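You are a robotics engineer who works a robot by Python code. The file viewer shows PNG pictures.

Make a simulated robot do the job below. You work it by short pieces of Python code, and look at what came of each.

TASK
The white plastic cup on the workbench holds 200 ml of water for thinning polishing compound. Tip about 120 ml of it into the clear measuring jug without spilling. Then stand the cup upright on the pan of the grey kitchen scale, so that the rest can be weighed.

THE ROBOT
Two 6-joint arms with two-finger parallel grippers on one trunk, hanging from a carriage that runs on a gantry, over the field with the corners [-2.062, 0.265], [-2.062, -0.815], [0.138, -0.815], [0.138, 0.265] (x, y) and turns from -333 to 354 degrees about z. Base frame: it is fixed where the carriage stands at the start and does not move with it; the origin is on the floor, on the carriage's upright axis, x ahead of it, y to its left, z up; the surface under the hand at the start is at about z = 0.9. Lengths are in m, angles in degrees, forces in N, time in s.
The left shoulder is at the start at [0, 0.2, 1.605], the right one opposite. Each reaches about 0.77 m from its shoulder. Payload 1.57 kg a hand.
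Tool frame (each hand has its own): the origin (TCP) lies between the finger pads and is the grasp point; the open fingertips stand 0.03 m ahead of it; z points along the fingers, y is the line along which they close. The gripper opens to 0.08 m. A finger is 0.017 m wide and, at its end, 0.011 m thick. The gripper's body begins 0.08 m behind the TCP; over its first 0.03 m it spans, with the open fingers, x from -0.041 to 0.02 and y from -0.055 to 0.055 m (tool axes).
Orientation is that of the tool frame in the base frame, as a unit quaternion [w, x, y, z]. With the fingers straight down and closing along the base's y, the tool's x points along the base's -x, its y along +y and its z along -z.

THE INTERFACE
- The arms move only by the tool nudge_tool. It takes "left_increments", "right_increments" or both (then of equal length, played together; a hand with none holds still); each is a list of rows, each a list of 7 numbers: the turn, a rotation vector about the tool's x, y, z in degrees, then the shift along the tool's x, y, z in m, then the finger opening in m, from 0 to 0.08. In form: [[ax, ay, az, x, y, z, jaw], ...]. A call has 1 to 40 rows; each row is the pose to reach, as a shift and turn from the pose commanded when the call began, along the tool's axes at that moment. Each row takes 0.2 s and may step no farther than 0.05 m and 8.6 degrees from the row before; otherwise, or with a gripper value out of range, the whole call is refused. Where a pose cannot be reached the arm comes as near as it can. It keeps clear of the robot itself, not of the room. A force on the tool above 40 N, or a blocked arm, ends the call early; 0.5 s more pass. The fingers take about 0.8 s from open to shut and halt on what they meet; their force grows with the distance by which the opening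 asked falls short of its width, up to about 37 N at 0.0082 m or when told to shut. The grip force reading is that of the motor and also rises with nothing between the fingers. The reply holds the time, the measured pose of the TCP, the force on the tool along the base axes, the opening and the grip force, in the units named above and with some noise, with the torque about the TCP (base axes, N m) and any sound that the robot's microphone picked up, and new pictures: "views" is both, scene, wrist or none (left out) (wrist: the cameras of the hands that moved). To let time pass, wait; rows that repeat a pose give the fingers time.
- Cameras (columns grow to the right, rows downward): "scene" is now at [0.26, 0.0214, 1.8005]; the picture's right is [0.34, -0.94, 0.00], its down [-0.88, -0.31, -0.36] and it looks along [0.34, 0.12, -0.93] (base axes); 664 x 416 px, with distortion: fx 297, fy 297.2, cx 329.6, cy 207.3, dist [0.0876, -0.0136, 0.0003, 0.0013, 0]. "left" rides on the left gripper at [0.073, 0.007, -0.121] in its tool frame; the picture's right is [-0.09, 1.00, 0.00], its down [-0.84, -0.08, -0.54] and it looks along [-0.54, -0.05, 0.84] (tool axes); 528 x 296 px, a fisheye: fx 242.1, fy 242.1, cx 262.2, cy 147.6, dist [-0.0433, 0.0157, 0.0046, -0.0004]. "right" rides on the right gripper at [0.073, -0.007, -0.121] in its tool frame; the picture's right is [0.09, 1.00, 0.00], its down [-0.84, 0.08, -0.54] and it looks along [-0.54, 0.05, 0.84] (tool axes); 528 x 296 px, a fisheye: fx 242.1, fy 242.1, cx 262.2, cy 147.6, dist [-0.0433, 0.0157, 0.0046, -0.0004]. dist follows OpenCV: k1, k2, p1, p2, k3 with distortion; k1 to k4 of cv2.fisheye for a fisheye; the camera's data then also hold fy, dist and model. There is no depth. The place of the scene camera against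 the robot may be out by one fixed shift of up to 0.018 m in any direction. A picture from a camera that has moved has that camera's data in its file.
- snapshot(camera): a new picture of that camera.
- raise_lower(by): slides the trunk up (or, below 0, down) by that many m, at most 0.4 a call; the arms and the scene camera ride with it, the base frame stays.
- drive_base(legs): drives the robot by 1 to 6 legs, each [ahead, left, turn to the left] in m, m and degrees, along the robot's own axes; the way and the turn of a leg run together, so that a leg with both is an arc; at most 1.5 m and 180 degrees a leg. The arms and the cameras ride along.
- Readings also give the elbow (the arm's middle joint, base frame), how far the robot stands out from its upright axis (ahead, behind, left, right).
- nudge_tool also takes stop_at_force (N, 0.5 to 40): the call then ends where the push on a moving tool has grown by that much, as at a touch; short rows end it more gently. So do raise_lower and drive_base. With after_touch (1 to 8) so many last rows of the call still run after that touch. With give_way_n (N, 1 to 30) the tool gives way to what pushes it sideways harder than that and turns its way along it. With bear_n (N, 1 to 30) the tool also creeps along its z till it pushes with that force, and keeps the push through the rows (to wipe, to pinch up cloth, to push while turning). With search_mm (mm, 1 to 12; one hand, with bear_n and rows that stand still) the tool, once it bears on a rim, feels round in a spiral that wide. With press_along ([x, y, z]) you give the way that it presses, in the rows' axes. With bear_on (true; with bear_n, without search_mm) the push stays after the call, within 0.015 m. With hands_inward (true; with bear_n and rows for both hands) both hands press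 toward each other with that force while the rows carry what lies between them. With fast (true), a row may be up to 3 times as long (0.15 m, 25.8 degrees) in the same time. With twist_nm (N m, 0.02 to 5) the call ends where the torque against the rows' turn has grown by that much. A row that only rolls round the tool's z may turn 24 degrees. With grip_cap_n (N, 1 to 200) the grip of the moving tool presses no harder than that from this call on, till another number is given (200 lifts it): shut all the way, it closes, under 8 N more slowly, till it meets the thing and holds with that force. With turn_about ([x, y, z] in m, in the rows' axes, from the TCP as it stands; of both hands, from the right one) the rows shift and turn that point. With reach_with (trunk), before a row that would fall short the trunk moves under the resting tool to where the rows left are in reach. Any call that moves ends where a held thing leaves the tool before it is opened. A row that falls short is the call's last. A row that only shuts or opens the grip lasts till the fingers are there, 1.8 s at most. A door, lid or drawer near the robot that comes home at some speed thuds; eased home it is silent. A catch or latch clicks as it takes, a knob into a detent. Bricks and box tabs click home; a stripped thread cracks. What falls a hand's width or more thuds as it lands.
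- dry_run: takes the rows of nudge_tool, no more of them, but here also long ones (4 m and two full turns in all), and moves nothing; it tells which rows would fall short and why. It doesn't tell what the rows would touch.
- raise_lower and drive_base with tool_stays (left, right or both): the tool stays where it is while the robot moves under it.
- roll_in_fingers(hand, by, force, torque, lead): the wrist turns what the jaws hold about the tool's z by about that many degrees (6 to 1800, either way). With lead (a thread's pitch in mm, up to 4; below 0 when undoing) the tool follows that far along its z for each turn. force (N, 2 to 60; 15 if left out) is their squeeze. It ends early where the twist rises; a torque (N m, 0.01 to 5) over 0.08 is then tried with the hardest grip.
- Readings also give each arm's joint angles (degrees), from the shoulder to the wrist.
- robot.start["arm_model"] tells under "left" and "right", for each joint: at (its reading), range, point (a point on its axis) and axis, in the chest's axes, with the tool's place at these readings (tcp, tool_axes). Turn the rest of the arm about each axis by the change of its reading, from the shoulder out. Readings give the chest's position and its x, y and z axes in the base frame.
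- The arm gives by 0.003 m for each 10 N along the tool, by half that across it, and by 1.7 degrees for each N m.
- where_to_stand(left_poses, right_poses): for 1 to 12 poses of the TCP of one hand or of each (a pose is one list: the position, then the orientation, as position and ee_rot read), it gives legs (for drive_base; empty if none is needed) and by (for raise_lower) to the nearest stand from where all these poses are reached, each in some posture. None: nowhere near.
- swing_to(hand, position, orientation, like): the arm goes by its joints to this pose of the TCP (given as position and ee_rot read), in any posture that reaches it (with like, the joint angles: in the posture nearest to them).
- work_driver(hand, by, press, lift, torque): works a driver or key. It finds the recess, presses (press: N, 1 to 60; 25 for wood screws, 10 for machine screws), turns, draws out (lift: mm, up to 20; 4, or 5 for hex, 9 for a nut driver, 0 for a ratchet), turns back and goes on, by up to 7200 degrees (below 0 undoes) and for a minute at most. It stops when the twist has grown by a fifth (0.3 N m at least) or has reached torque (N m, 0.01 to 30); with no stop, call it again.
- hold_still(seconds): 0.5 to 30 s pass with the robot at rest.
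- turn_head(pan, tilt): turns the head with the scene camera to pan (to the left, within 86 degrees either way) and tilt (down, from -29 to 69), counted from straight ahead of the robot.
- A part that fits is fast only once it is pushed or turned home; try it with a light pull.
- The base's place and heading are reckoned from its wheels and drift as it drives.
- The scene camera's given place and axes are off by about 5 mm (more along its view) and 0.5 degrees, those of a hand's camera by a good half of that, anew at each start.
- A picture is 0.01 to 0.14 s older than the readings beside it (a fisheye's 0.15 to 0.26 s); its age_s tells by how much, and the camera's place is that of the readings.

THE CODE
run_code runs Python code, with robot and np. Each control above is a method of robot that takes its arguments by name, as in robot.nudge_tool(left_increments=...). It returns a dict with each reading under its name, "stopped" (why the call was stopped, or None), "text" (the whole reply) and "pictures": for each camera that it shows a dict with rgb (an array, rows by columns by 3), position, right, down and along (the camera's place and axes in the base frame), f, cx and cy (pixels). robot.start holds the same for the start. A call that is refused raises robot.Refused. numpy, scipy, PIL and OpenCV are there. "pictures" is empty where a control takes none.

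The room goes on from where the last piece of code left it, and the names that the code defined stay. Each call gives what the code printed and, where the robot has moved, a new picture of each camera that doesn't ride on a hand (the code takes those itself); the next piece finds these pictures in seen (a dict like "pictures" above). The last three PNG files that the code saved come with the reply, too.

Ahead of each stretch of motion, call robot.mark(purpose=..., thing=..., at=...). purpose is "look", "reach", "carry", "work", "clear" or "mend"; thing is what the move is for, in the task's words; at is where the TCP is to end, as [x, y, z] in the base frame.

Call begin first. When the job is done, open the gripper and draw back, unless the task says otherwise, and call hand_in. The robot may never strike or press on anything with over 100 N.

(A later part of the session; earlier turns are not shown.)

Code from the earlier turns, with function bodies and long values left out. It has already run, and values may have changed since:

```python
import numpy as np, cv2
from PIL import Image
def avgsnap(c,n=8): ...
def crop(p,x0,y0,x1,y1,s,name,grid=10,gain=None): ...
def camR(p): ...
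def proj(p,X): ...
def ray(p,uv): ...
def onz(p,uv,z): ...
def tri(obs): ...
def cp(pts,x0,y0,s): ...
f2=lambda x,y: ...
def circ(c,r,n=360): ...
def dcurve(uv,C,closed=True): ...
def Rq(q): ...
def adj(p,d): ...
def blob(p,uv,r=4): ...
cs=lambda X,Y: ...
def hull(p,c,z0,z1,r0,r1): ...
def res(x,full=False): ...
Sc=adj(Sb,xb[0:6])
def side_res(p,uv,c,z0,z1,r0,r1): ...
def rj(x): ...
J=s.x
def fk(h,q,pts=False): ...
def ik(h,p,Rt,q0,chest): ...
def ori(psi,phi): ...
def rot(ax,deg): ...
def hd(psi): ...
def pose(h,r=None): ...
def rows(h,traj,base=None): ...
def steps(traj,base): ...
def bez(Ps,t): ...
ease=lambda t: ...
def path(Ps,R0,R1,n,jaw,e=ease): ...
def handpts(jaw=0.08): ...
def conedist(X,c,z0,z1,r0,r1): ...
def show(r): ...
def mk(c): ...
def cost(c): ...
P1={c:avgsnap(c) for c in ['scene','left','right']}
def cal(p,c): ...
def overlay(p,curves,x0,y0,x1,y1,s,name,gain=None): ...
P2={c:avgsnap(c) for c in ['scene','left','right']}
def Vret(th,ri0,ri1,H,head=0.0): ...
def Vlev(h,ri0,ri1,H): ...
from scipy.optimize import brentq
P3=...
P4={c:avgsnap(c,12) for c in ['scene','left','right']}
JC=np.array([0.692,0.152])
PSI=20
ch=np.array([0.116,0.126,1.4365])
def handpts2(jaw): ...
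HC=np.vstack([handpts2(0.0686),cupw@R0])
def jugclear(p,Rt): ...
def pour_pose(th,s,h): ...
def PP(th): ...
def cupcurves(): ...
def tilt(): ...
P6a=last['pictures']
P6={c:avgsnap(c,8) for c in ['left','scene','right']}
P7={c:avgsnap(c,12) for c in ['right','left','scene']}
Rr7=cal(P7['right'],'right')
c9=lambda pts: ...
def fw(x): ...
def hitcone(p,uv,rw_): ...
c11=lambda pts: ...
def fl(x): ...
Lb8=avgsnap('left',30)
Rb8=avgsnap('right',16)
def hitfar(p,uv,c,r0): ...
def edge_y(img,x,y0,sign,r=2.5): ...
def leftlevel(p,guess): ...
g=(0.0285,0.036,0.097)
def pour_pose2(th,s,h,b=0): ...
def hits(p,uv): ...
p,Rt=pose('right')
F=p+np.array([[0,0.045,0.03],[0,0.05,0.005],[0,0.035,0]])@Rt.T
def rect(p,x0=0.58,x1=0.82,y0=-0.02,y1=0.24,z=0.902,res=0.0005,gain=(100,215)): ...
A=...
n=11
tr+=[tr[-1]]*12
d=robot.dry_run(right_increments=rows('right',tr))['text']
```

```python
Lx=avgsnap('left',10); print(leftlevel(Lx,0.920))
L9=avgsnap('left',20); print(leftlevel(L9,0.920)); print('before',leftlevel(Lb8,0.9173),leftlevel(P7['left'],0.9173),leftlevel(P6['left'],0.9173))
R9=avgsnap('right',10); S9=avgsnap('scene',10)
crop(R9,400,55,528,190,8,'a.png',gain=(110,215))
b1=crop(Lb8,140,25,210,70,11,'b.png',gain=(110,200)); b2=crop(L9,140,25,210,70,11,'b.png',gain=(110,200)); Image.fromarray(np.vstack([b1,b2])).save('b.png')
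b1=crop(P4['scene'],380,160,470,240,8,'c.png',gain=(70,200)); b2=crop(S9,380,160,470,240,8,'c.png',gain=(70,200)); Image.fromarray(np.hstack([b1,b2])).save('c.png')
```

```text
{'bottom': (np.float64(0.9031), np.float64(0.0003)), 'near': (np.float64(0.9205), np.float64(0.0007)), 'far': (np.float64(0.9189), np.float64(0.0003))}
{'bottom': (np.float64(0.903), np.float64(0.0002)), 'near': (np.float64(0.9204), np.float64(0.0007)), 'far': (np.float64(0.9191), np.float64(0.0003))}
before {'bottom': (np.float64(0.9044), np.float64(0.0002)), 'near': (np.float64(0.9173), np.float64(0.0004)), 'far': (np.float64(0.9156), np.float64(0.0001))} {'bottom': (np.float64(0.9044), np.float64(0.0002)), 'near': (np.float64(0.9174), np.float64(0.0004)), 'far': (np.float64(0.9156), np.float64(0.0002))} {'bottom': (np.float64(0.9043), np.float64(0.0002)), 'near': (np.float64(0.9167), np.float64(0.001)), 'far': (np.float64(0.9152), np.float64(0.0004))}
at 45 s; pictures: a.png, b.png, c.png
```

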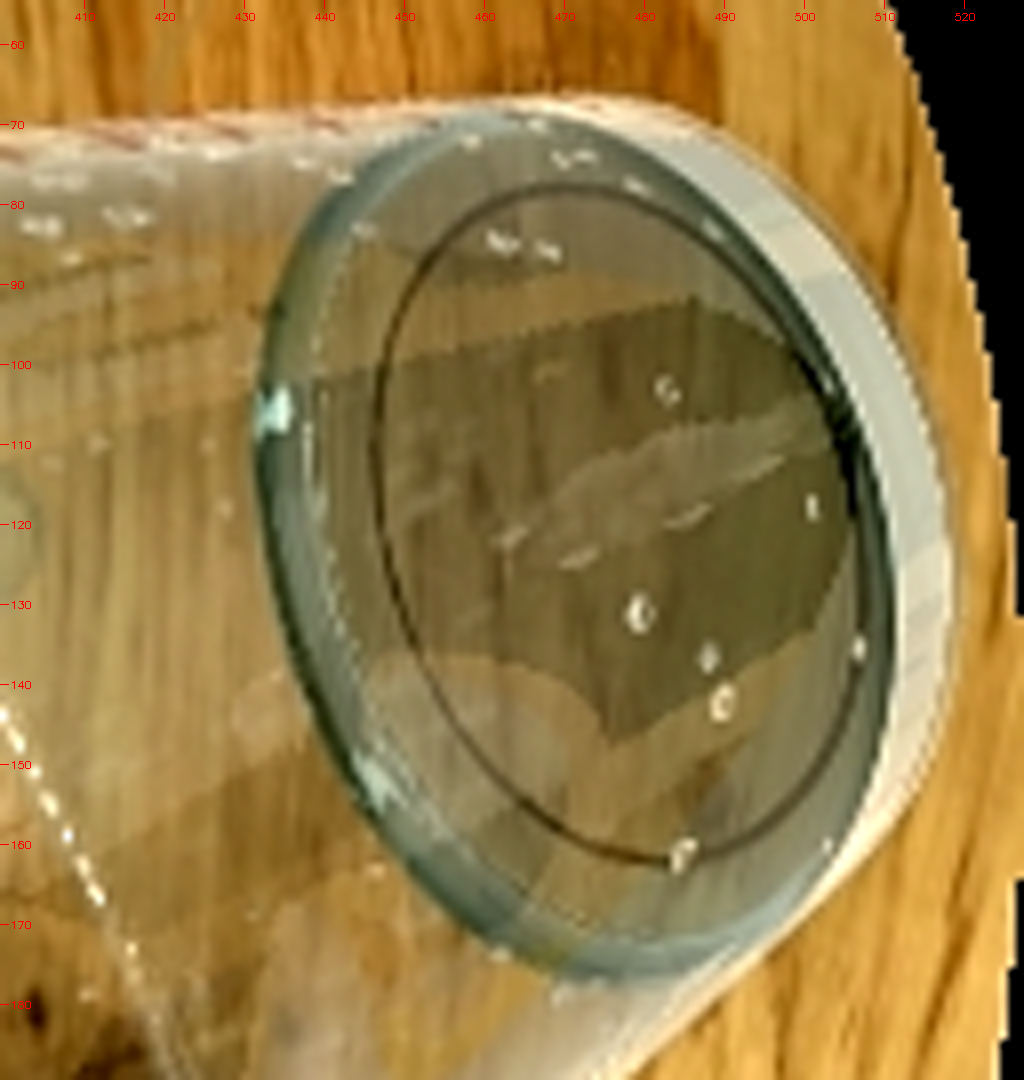

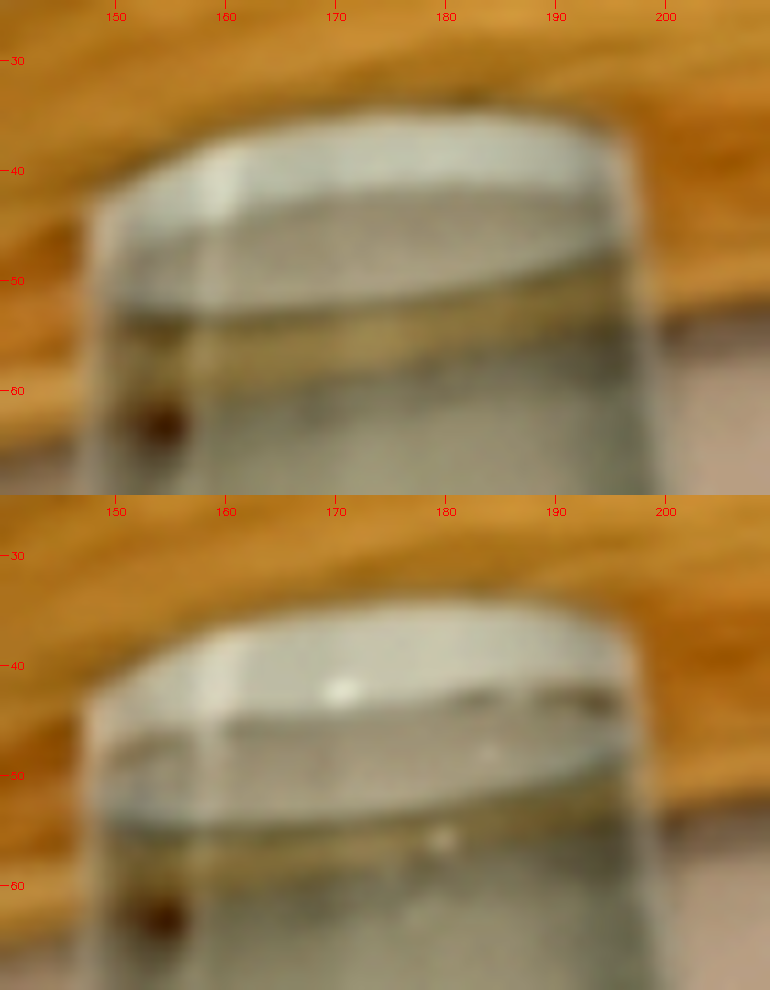

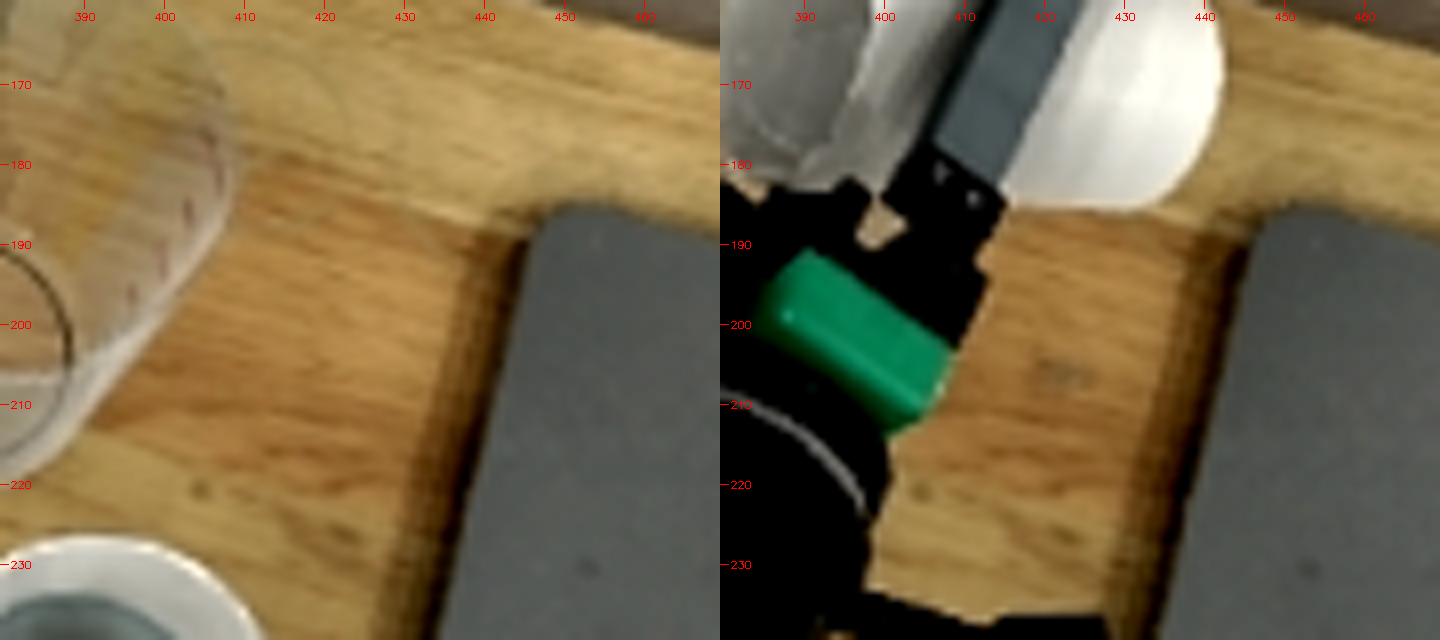

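```python
S4=cal(P4['scene'],'scene')
def disp_centroid(p,u,r):
    x,y=np.round(u).astype(int); a=p['rgb'][y-r[1]:y+r[1]+1,x-r[0]:x+r[0]+1].astype(float)
    m=(a[...,1]-(a[...,0]+a[...,2])/2>7)&(a[...,1]>a[...,0]); ys,xs=np.nonzero(m)
    h=cv2.convexHull(np.c_[xs,ys].astype(np.int32)); M=cv2.moments(h); return np.array([M['m10']/M['m00']+x-r[0],M['m01']/M['m00']+y-r[1]])
obs=[]
for p,r in [(Sc,(16,10)),(cal(P1['scene'],'scene'),(18,12)),(S4,(20,14)),(cal(P1['right'],'right'),(24,8)),(cal(P2['right'],'right'),(26,8)),(cal(P3['right'],'right'),(34,9))]:
    u=proj(p,[[0.6075,-0.095,0.918]])[0]; obs.append((p,disp_centroid(p,u,r)))
print(tri(obs)); print(tri(obs[3:]+obs[:2]))
cor=cp([(603,235),(957,345),(880,775),(503,635)],328,136,5)
print(onz(S4,proj(S4,[[0.6075,-0.095,0.918]]),0.918))
u0=proj(S4,[[J[0],J[1],1.0]])[0].astype(int)-50; cor=cp([(603,235),(957,345),(880,775),(503,635)],u0[0],u0[1],5); print(onz(S4,cor,0.918),onz(S4,cor,0.918).mean(0))
pr,Rr=pose('right'); tr=[]
for th in (68,64.5,59.5,53.5,47,40.5):
    tr.append((*pour_pose2(th,np.interp(th,[40,69.5],[0.018,-0.015]),np.interp(th,[40,45,55,65,70],[0.066,0.062,0.054,0.046,0.042]),0.005),0.0))
pa,Ra=tr[-1][:2]; PS=np.array([0.70,-0.095,0.990]); RS=ori(0,30)
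n=17
for k in range(1,n+1):
    t=k/n; th=40.5*max(0,1-k/12)**2; e=0.25*(1-(1-t)**2)+0.75*ease(t)
    p=bez([pa,[0.72,-0.01,1.115],[0.70,-0.095,1.08],PS],e); psi=20*(1-ease(t))
    tr.append((p,rot(hd(psi),-th)@ori(psi,30),0.0))
q=np.array([-31.3,34.5,48.6,-83,-39.4,17.2])
for p,Rt,_ in tr:
    q,er=ik('right',p,Rt,q,ch); print(p,round(jugclear(p,Rt),3),round((p+HC@Rt.T)[:,2].min(),3),q.round(0),round(er,1))
print(steps(tr,(pr,Rr))); print(robot.dry_run(right_increments=rows('right',tr))['text'])
```

```text
(array([ 0.608, -0.095,  0.917]), [array([-0.2, -0.1]), array([-0.2, -0.2]), array([-0. ,  0.2]), array([0.3, 0.7]), array([-0.7, -0.1]), array([-0.3, -0.8])])
(array([ 0.608, -0.095,  0.917]), [array([0.3, 0.7]), array([-0.8, -0.1]), array([-0.3, -0.8]), array([-0.2, -0.1]), array([-0.2, -0.1])])
[[ 0.607 -0.095  0.918]]
[[ 0.803 -0.01   0.918]
 [ 0.798 -0.179  0.918]
 [ 0.581 -0.172  0.918]
 [ 0.586 -0.008  0.918]] [ 0.692 -0.092  0.918]
[0.7   0.114 1.107] 0.011 1.056 [-31.  33.  52. -79. -39.  14.] 0.0
[0.702 0.11  1.107] 0.011 1.055 [-30.  33.  55. -73. -38.  11.] 0.0
[0.704 0.103 1.106] 0.011 1.051 [-28.  32.  58. -65. -37.   7.] 0.0
[0.707 0.096 1.105] 0.01 1.047 [-27.  31.  62. -56. -37.   3.] 0.0
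[0.71  0.089 1.104] 0.011 1.043 [-24.  31.  65. -46. -37.  -1.] 0.0
[0.712 0.083 1.103] 0.012 1.04 [-22.  30.  67. -36. -37.  -5.] 0.0
[0.713 0.073 1.104] 0.015 1.04 [-20.  30.  70. -26. -39.  -9.] 0.0
[0.713 0.061 1.105] 0.02 1.04 [-17.  29.  73. -18. -40. -12.] 0.0
[0.714 0.045 1.105] 0.028 1.04 [-14.  29.  75. -11. -42. -14.] 0.0
[0.714 0.028 1.105] 0.039 1.04 [-11.  28.  76.  -5. -43. -16.] 0.0
[0.713 0.01  1.102] 0.052 1.039 [ -8.  28.  77.   0. -44. -16.] 0.0
[ 0.712 -0.009  1.098] 0.066 1.036 [ -5.  27.  77.   5. -44. -17.] 0.0
[ 0.71  -0.028  1.091] 0.079 1.03 [ -2.  27.  77.   8. -44. -17.] 0.0
[ 0.708 -0.045  1.082] 0.093 1.022 [ -0.  26.  76.  11. -43. -17.] 0.0
[ 0.706 -0.06   1.072] 0.105 1.012 [  2.  25.  74.  12. -41. -17.] 0.0
[ 0.704 -0.072  1.059] 0.116 1.0 [  3.  25.  72.  14. -38. -17.] 0.0
[ 0.703 -0.081  1.045] 0.124 0.987 [  4.  25.  69.  14. -35. -16.] 0.0
[ 0.702 -0.088  1.031] 0.131 0.973 [  4.  25.  66.  13. -31. -16.] 0.0
[ 0.701 -0.092  1.018] 0.136 0.96 [  4.  25.  62.  12. -28. -14.] 0.0
[ 0.7   -0.094  1.007] 0.137 0.949 [  4.  25.  59.  11. -24. -13.] 0.0
[ 0.7   -0.095  0.998] 0.136 0.94 [  3.  26.  55.  10. -22. -11.] 0.0
[ 0.7   -0.095  0.992] 0.135 0.934 [  3.  26.  53.   9. -20. -10.] 0.0
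[ 0.7   -0.095  0.99 ] 0.135 0.932 [  3.  27.  52.   8. -19.  -9.] 0.0
(np.float64(0.019693712938362497), np.float64(6.5))
every row is in reach
at 46 s; pictures: scene
```

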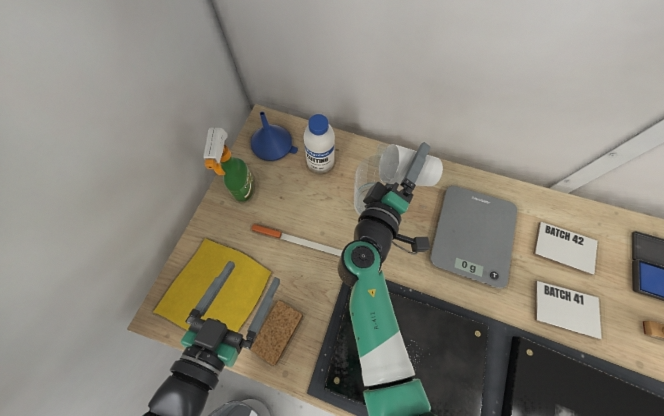

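```python
robot.mark(purpose='carry',thing='white plastic cup to the pan of the kitchen scale',at=[float(v) for v in PS])
last=robot.nudge_tool(right_increments=rows('right',tr)); show(last); print(tilt())
P10={c:avgsnap(c,10) for c in ['scene','right','left']}
print(leftlevel(P10['left'],0.920))
crop(P10['scene'],340,130,540,300,6,'a.png')
p,Rt=pose('right')
overlay(cal(P10['right'],'right'),cupcurves()+[circ([p[0],p[1],0.917],0.0295,36)],0,0,528,296,3,'b.png');
```

```text
stopped None
t 51.4
right_position [0.6998, -0.0964, 0.9924]
right_ee_rot [0.501, -0.001, 0.865, -0.002]
right_wrist_force [0.9, 0.3, -1.5]
right_wrist_torque [-0.02, 0.02, 0.01]
right_grip_width 0.0684
right_gripper_force 9.8
right_joint angles [3.3, 26.0, 0.0, 54.0, 7.9, -20.1, -9.3]
left_position [0.3964, 0.3252, 1.0619]
left_joint angles [-0.1, -39.1, 0.0, 127.0, -0.8, -18.0, 0.8]
robot x, y, heading [0.1146, 0.1263, 0.1]
chest position [0.1163, 0.1263, 1.4364]
(np.float64(0.30075105644532835), np.float64(121.69575127275574))
{'bottom': (np.float64(0.9044), np.float64(0.0001)), 'near': (np.float64(0.9208), np.float64(0.0006)), 'far': (np.float64(0.9195), np.float64(0.0004))}
at 51 s; pictures: scene, a.png, b.png
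```

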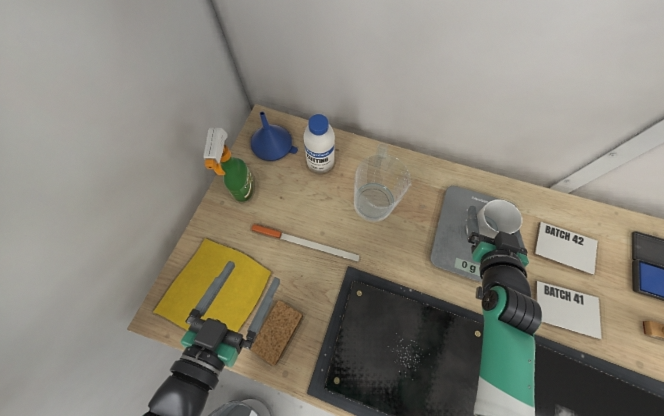

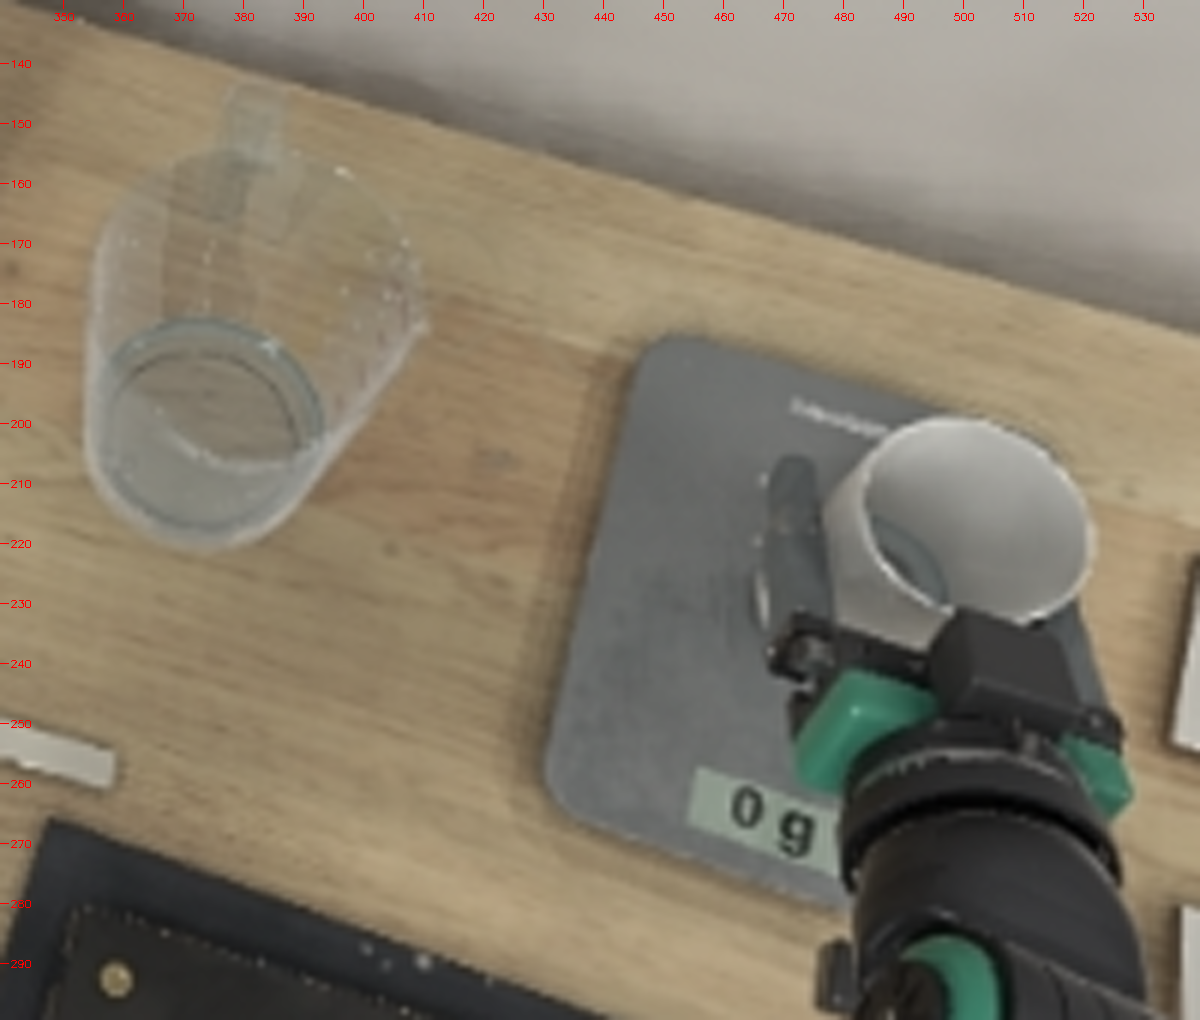

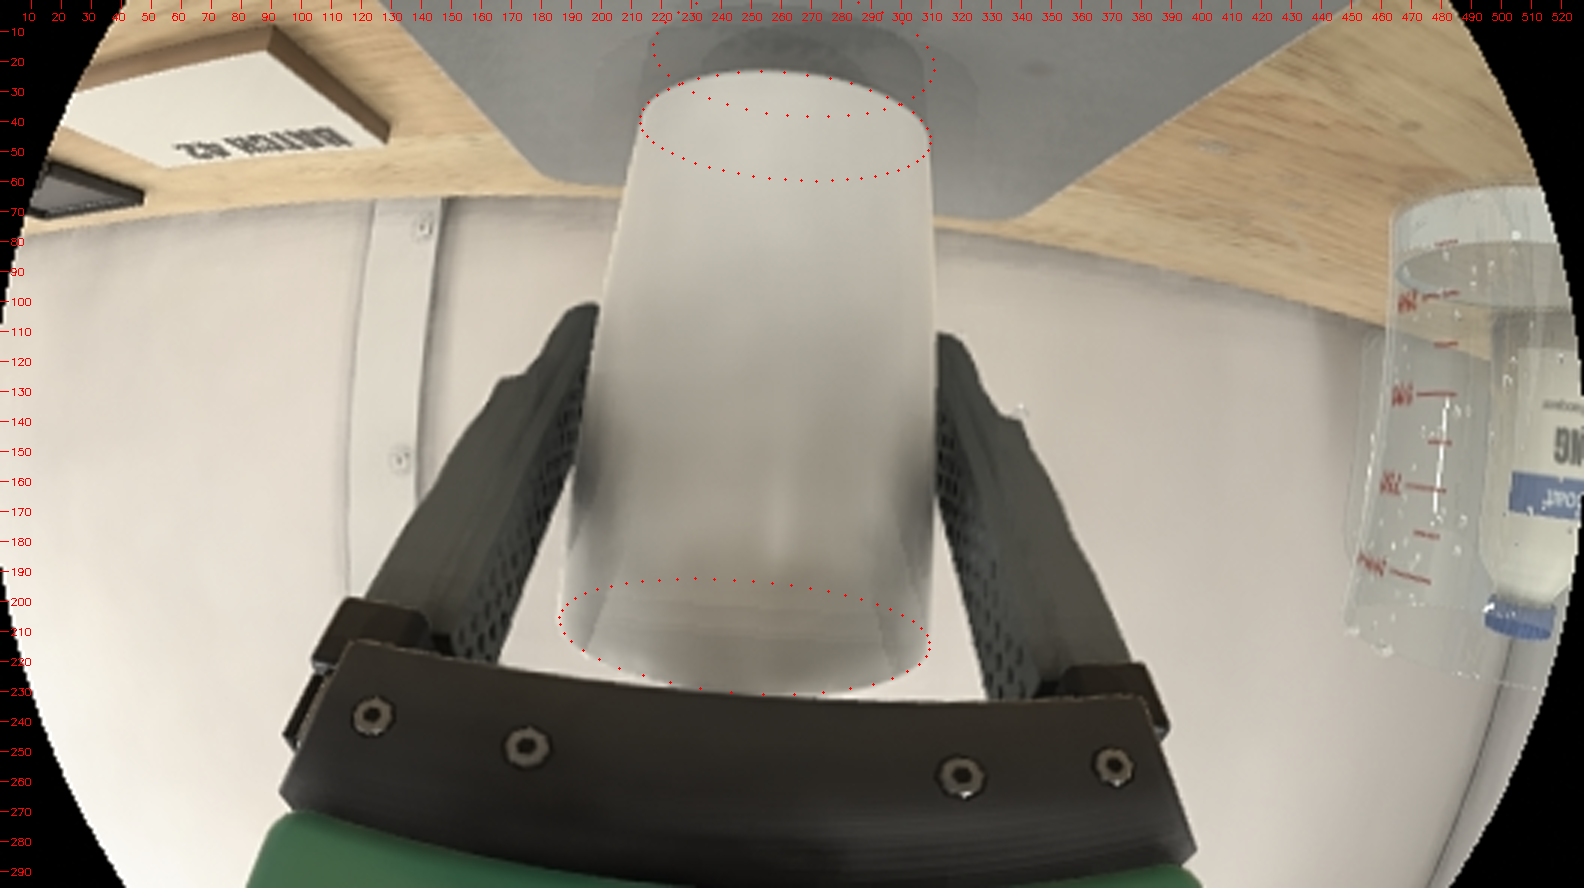

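```python
crop(P10['right'],455,55,528,140,12,'a.png',grid=5,gain=(110,215))
pr,Rr=pose('right')
tr=[(pr-[0,0,dz],Rr,0.0) for dz in (0.004,0.008,0.011,0.0135,0.0155,0.017,0.0185,0.020,0.0215)]
robot.mark(purpose='carry',thing='white plastic cup onto the pan of the kitchen scale',at=[0.70,-0.095,0.975])
last=robot.nudge_tool(right_increments=rows('right',tr),stop_at_force=2.5); print(last['text'])
P11={c:avgsnap(c,6) for c in ['scene','right']}
crop(P11['scene'],420,170,540,300,7,'b.png'); crop(P11['right'],150,0,380,240,4,'c.png');
```

```text
t: 53.2
left_position: [0.3965, 0.3251, 1.0619]
left_ee_rot: [0.573, -0.001, 0.82, 0.001]
left_wrist_force: [-0.1, -0.3, -0.1]
left_wrist_torque: [-0.01, 0.02, 0.0]
left_grip_width: 0.08
left_gripper_force: 0.1
left_joint angles: [-0.1, -39.1, 0.0, 127.0, -0.8, -18.0, 0.8]
left_elbow: [-0.0518, 0.3266, 1.1783]
right_position: [0.6981, -0.0977, 0.9768]
right_ee_rot: [0.501, 0.001, 0.866, -0.003]
right_wrist_force: [0.8, 0.8, 1.5]
right_wrist_torque: [0.04, -0.01, -0.01]
right_grip_width: 0.0684
right_gripper_force: 9.7
right_joint angles: [3.3, 27.6, 0.0, 47.2, 10.6, -14.9, -12.0]
right_elbow: [0.2837, -0.0822, 1.1832]
right joints allow a turn about the tool's z of: [180.0, -160.0]
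trunk travel left (down, up): [-0.435, 0.201]
robot x, y, heading: [0.1146, 0.1263, 0.1]
stands out: [0.613, 0.222, 0.263, 0.272]
chest position: [0.1163, 0.1262, 1.4363]
chest axes: [[1.0, 0.0, 0.0], [0.0, 1.0, 0.0], [0.0, 0.0, 1.0]]
head pan, tilt: [19.6, 68.8]
stopped in row 7 (right hand): the force on the tool changed by as much as was asked; the commanded pose now lies on the row's line, as far along as the tool got
at 53 s; pictures: scene, a.png, b.png, c.png
```

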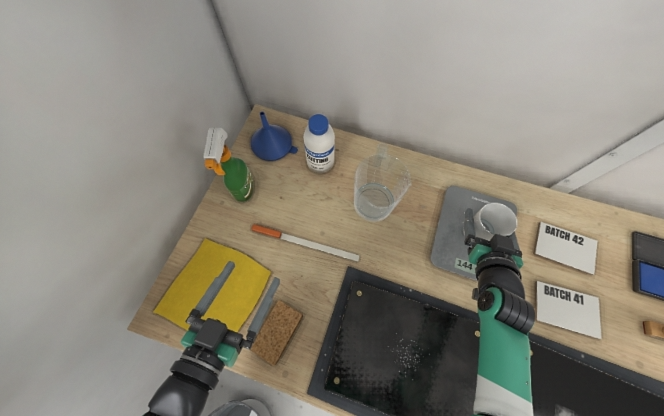

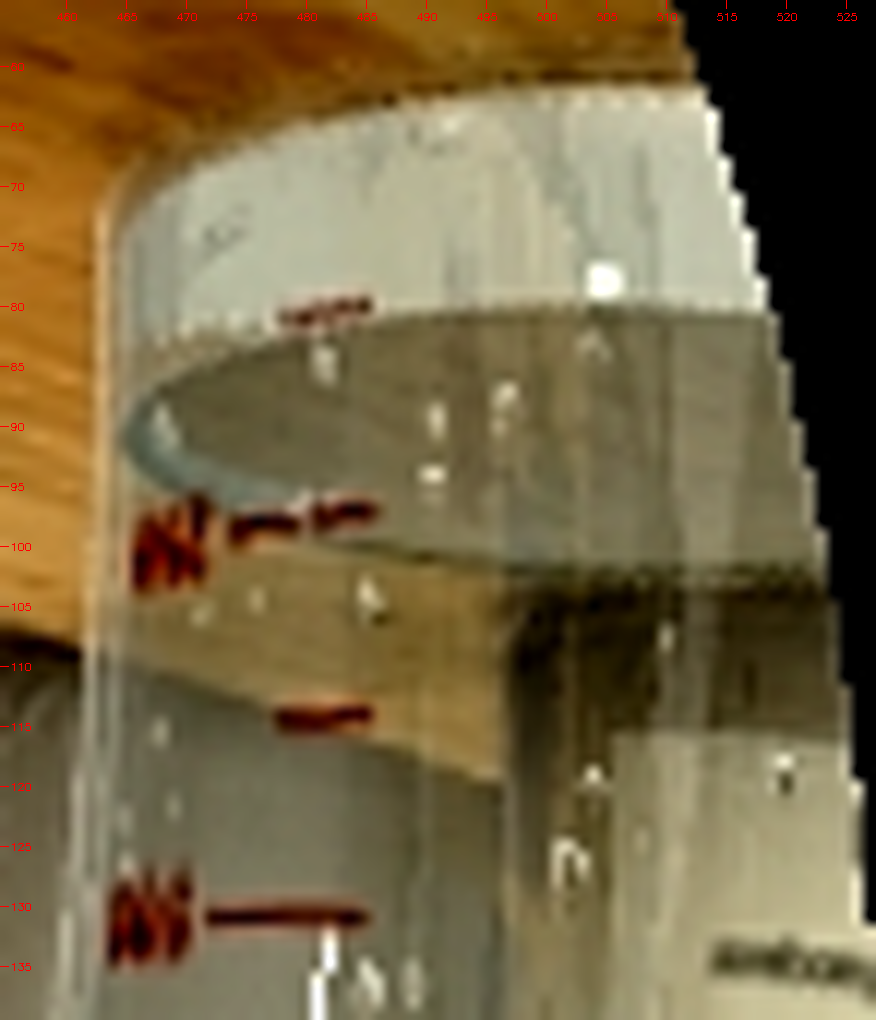

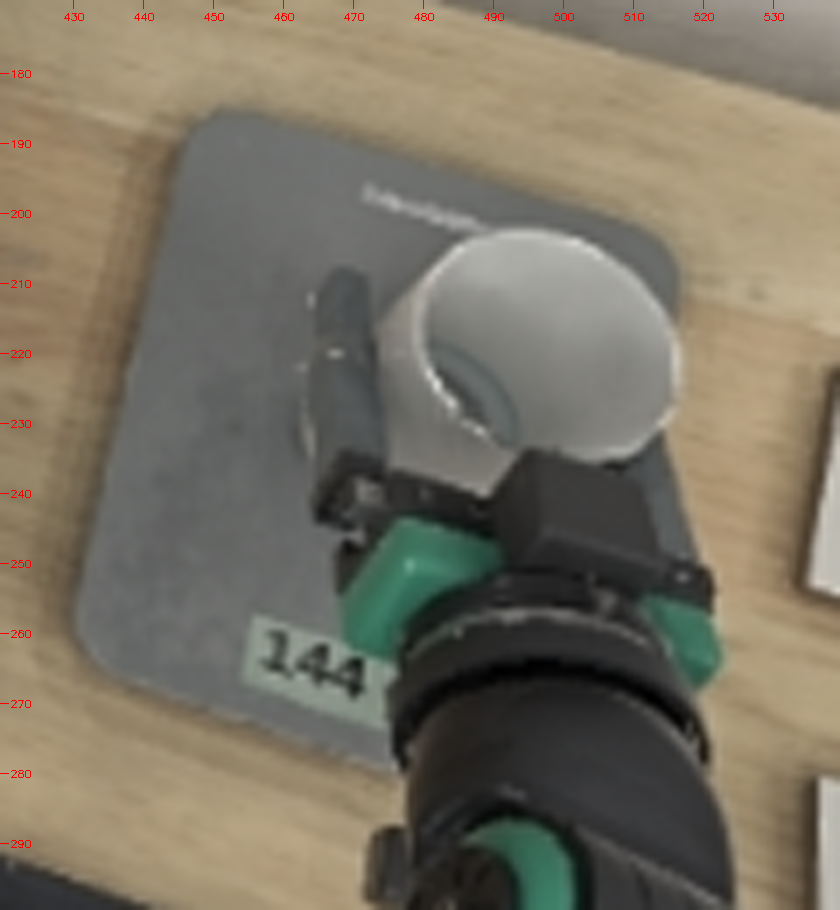

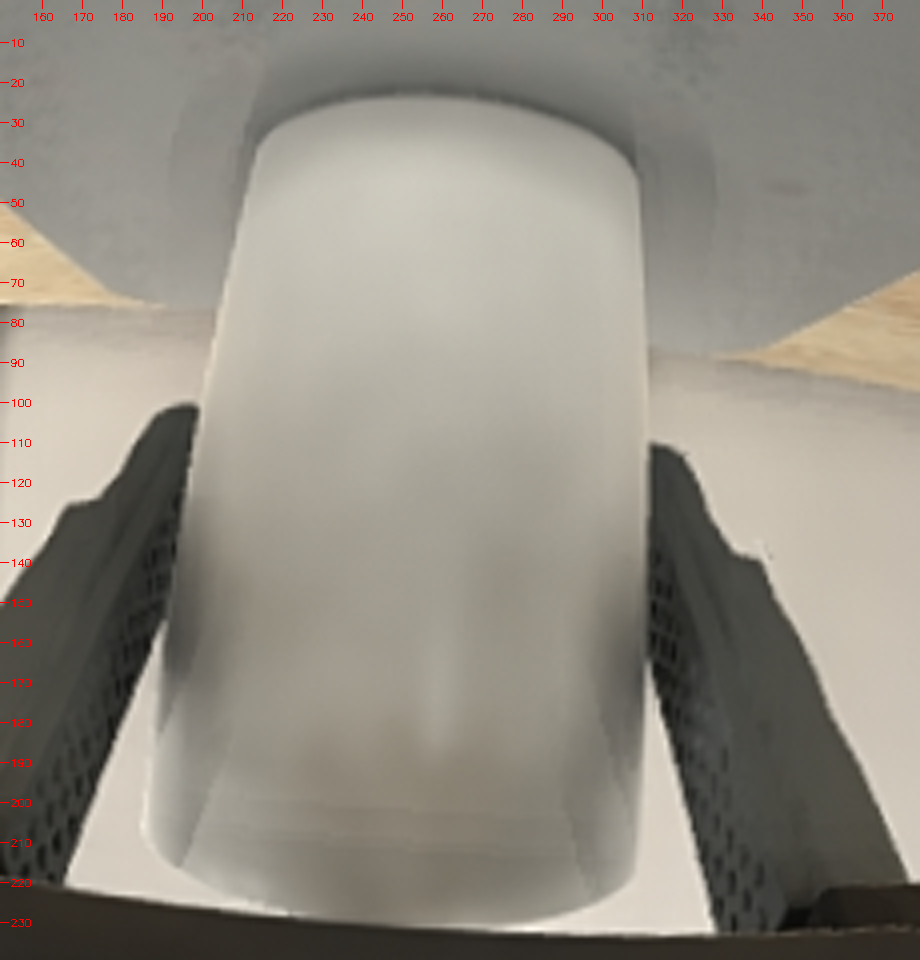

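```python
pr,Rr=pose('right')
pend=pr+np.array([-0.15,-0.003,0.08])
tr=[(pr,Rr,0.08)]+path([pr,pr-0.09*Rr[:,2],pend],Rr,Rr,10,0.08)
print(ik('right',pend,Rr,[3,27,47,10,-15,-12],ch))
d=robot.dry_run(right_increments=rows('right',tr))['text']; print(d)
if d.startswith('every'):
    robot.mark(purpose='clear',thing='white plastic cup',at=[float(v) for v in pend])
    last=robot.nudge_tool(right_increments=rows('right',tr)); show(last)
    P12={c:avgsnap(c,10) for c in ['scene','right','left']}
    print(leftlevel(P12['left'],0.920))
    crop(P12['scene'],340,130,540,300,6,'a.png'); crop(P12['right'],0,0,528,296,3,'b.png',grid=0); crop(P12['left'],0,0,320,180,4,'c.png',grid=0);
```

```text
(array([  6.196,  -5.567, 112.648,   6.831, -47.315,  -7.806]), np.float64(0.00012511430830862923))
every row is in reach
stopped None
t 56.1
right_position [0.5482, -0.1007, 1.0584]
right_ee_rot [0.499, -0.001, 0.866, -0.002]
right_wrist_force [0.0, 0.9, -1.3]
right_wrist_torque [0.01, 0.01, 0.0]
right_grip_width 0.0801
right_gripper_force 0.0
right_joint angles [6.0, -5.5, 0.0, 113.1, 6.7, -48.1, -7.7]
left_position [0.3964, 0.3251, 1.0619]
left_joint angles [-0.1, -39.1, 0.0, 127.0, -0.8, -18.0, 0.8]
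robot x, y, heading [0.1146, 0.1263, 0.1]
chest position [0.1163, 0.1262, 1.4364]
{'bottom': (np.float64(0.9042), np.float64(0.0002)), 'near': (np.float64(0.9207), np.float64(0.0005)), 'far': (np.float64(0.9194), np.float64(0.0003))}
at 56 s; pictures: scene, a.png, b.png, c.png
```

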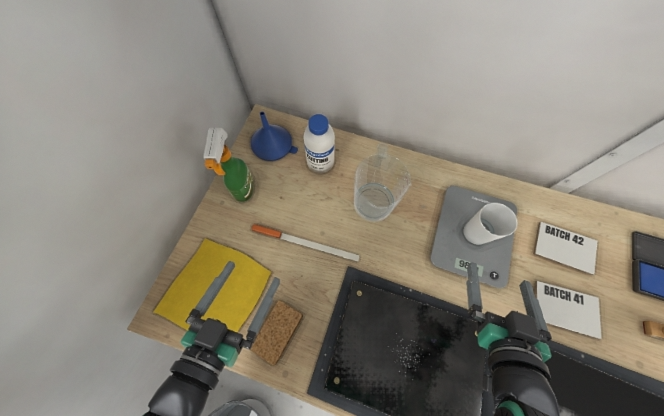

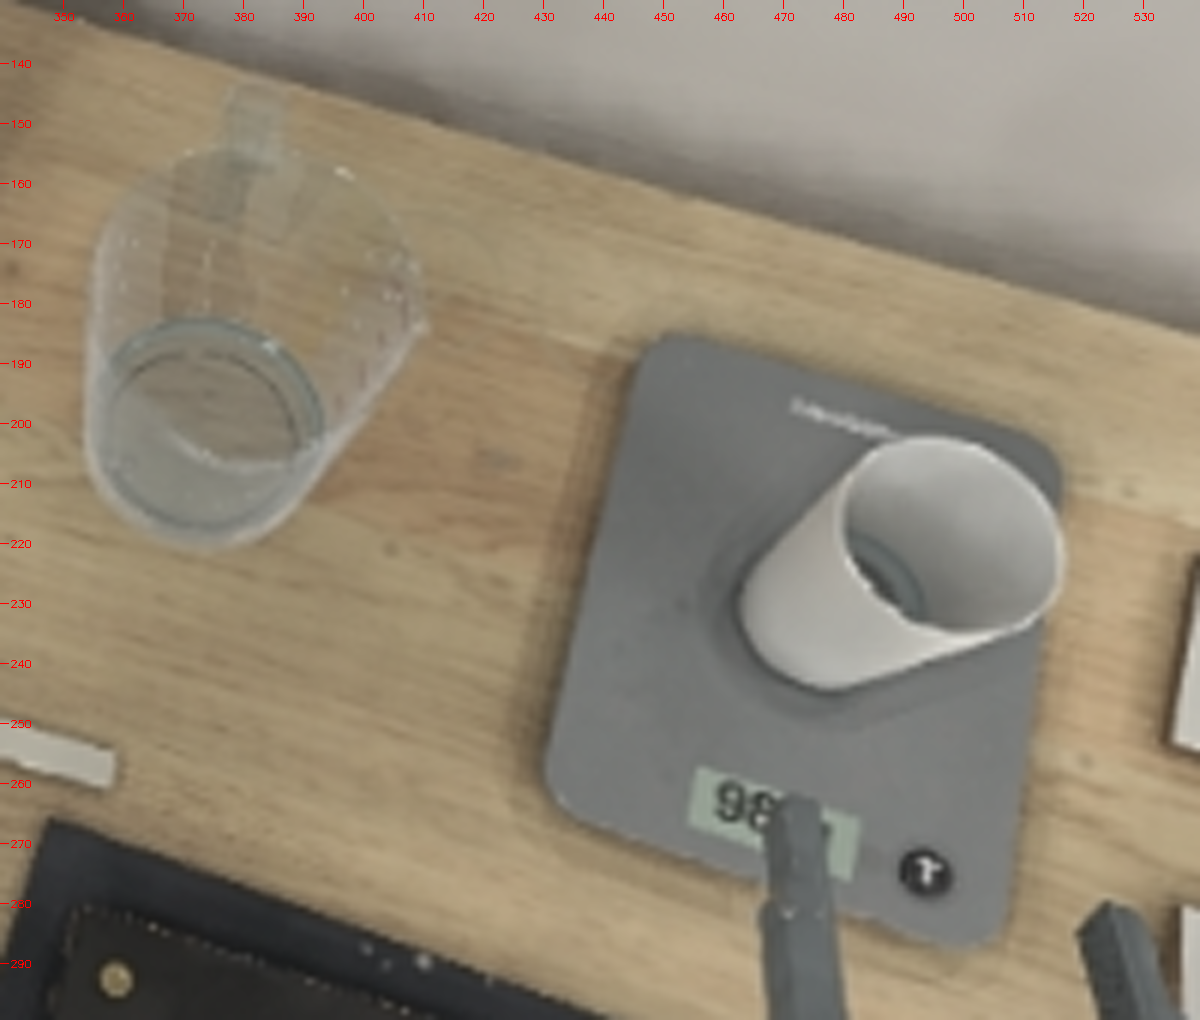

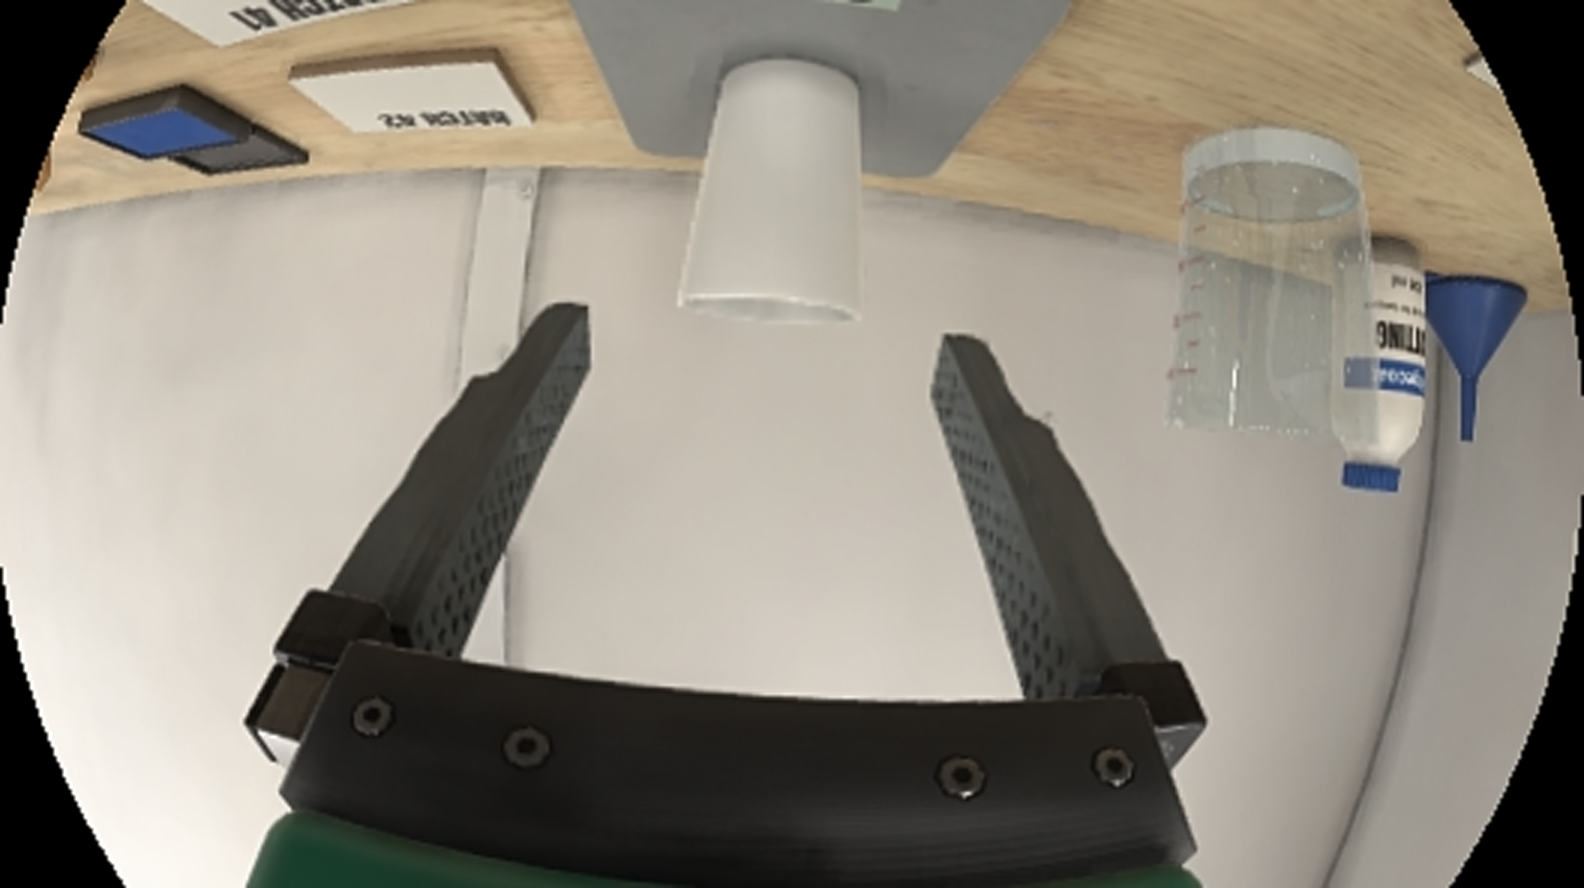

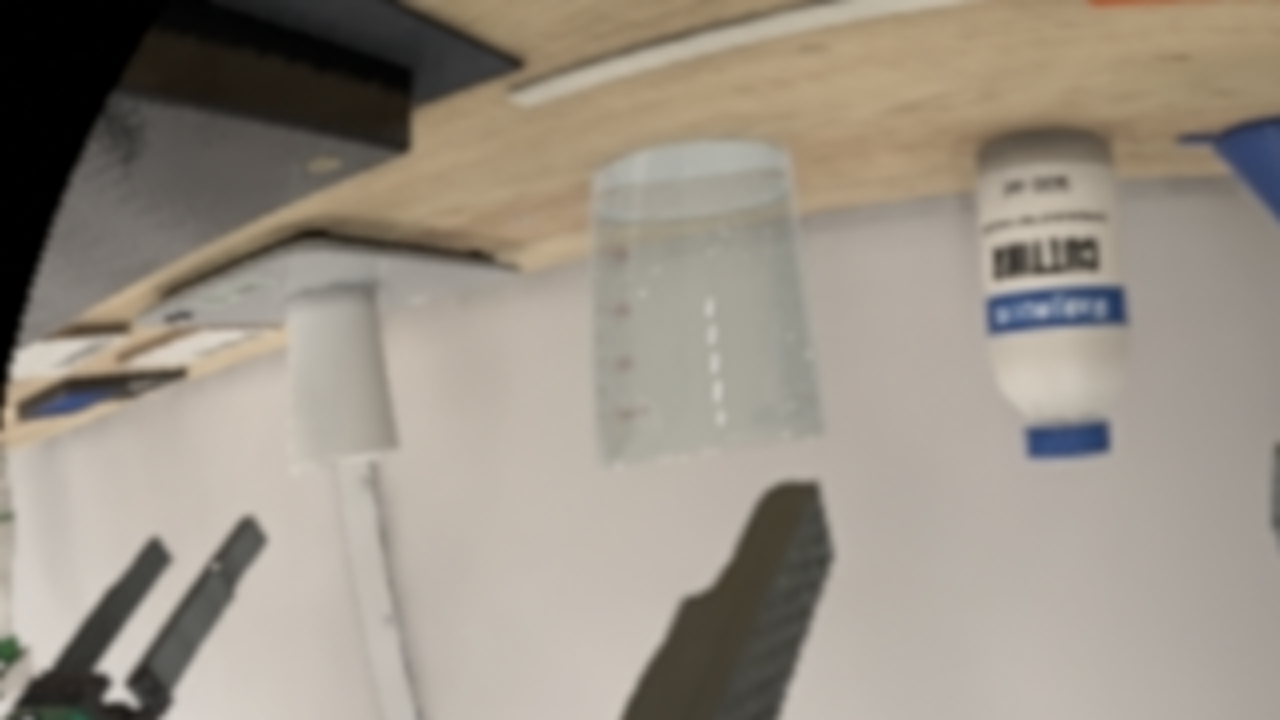

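Request:
hand_in()

```text
Handed in.
```

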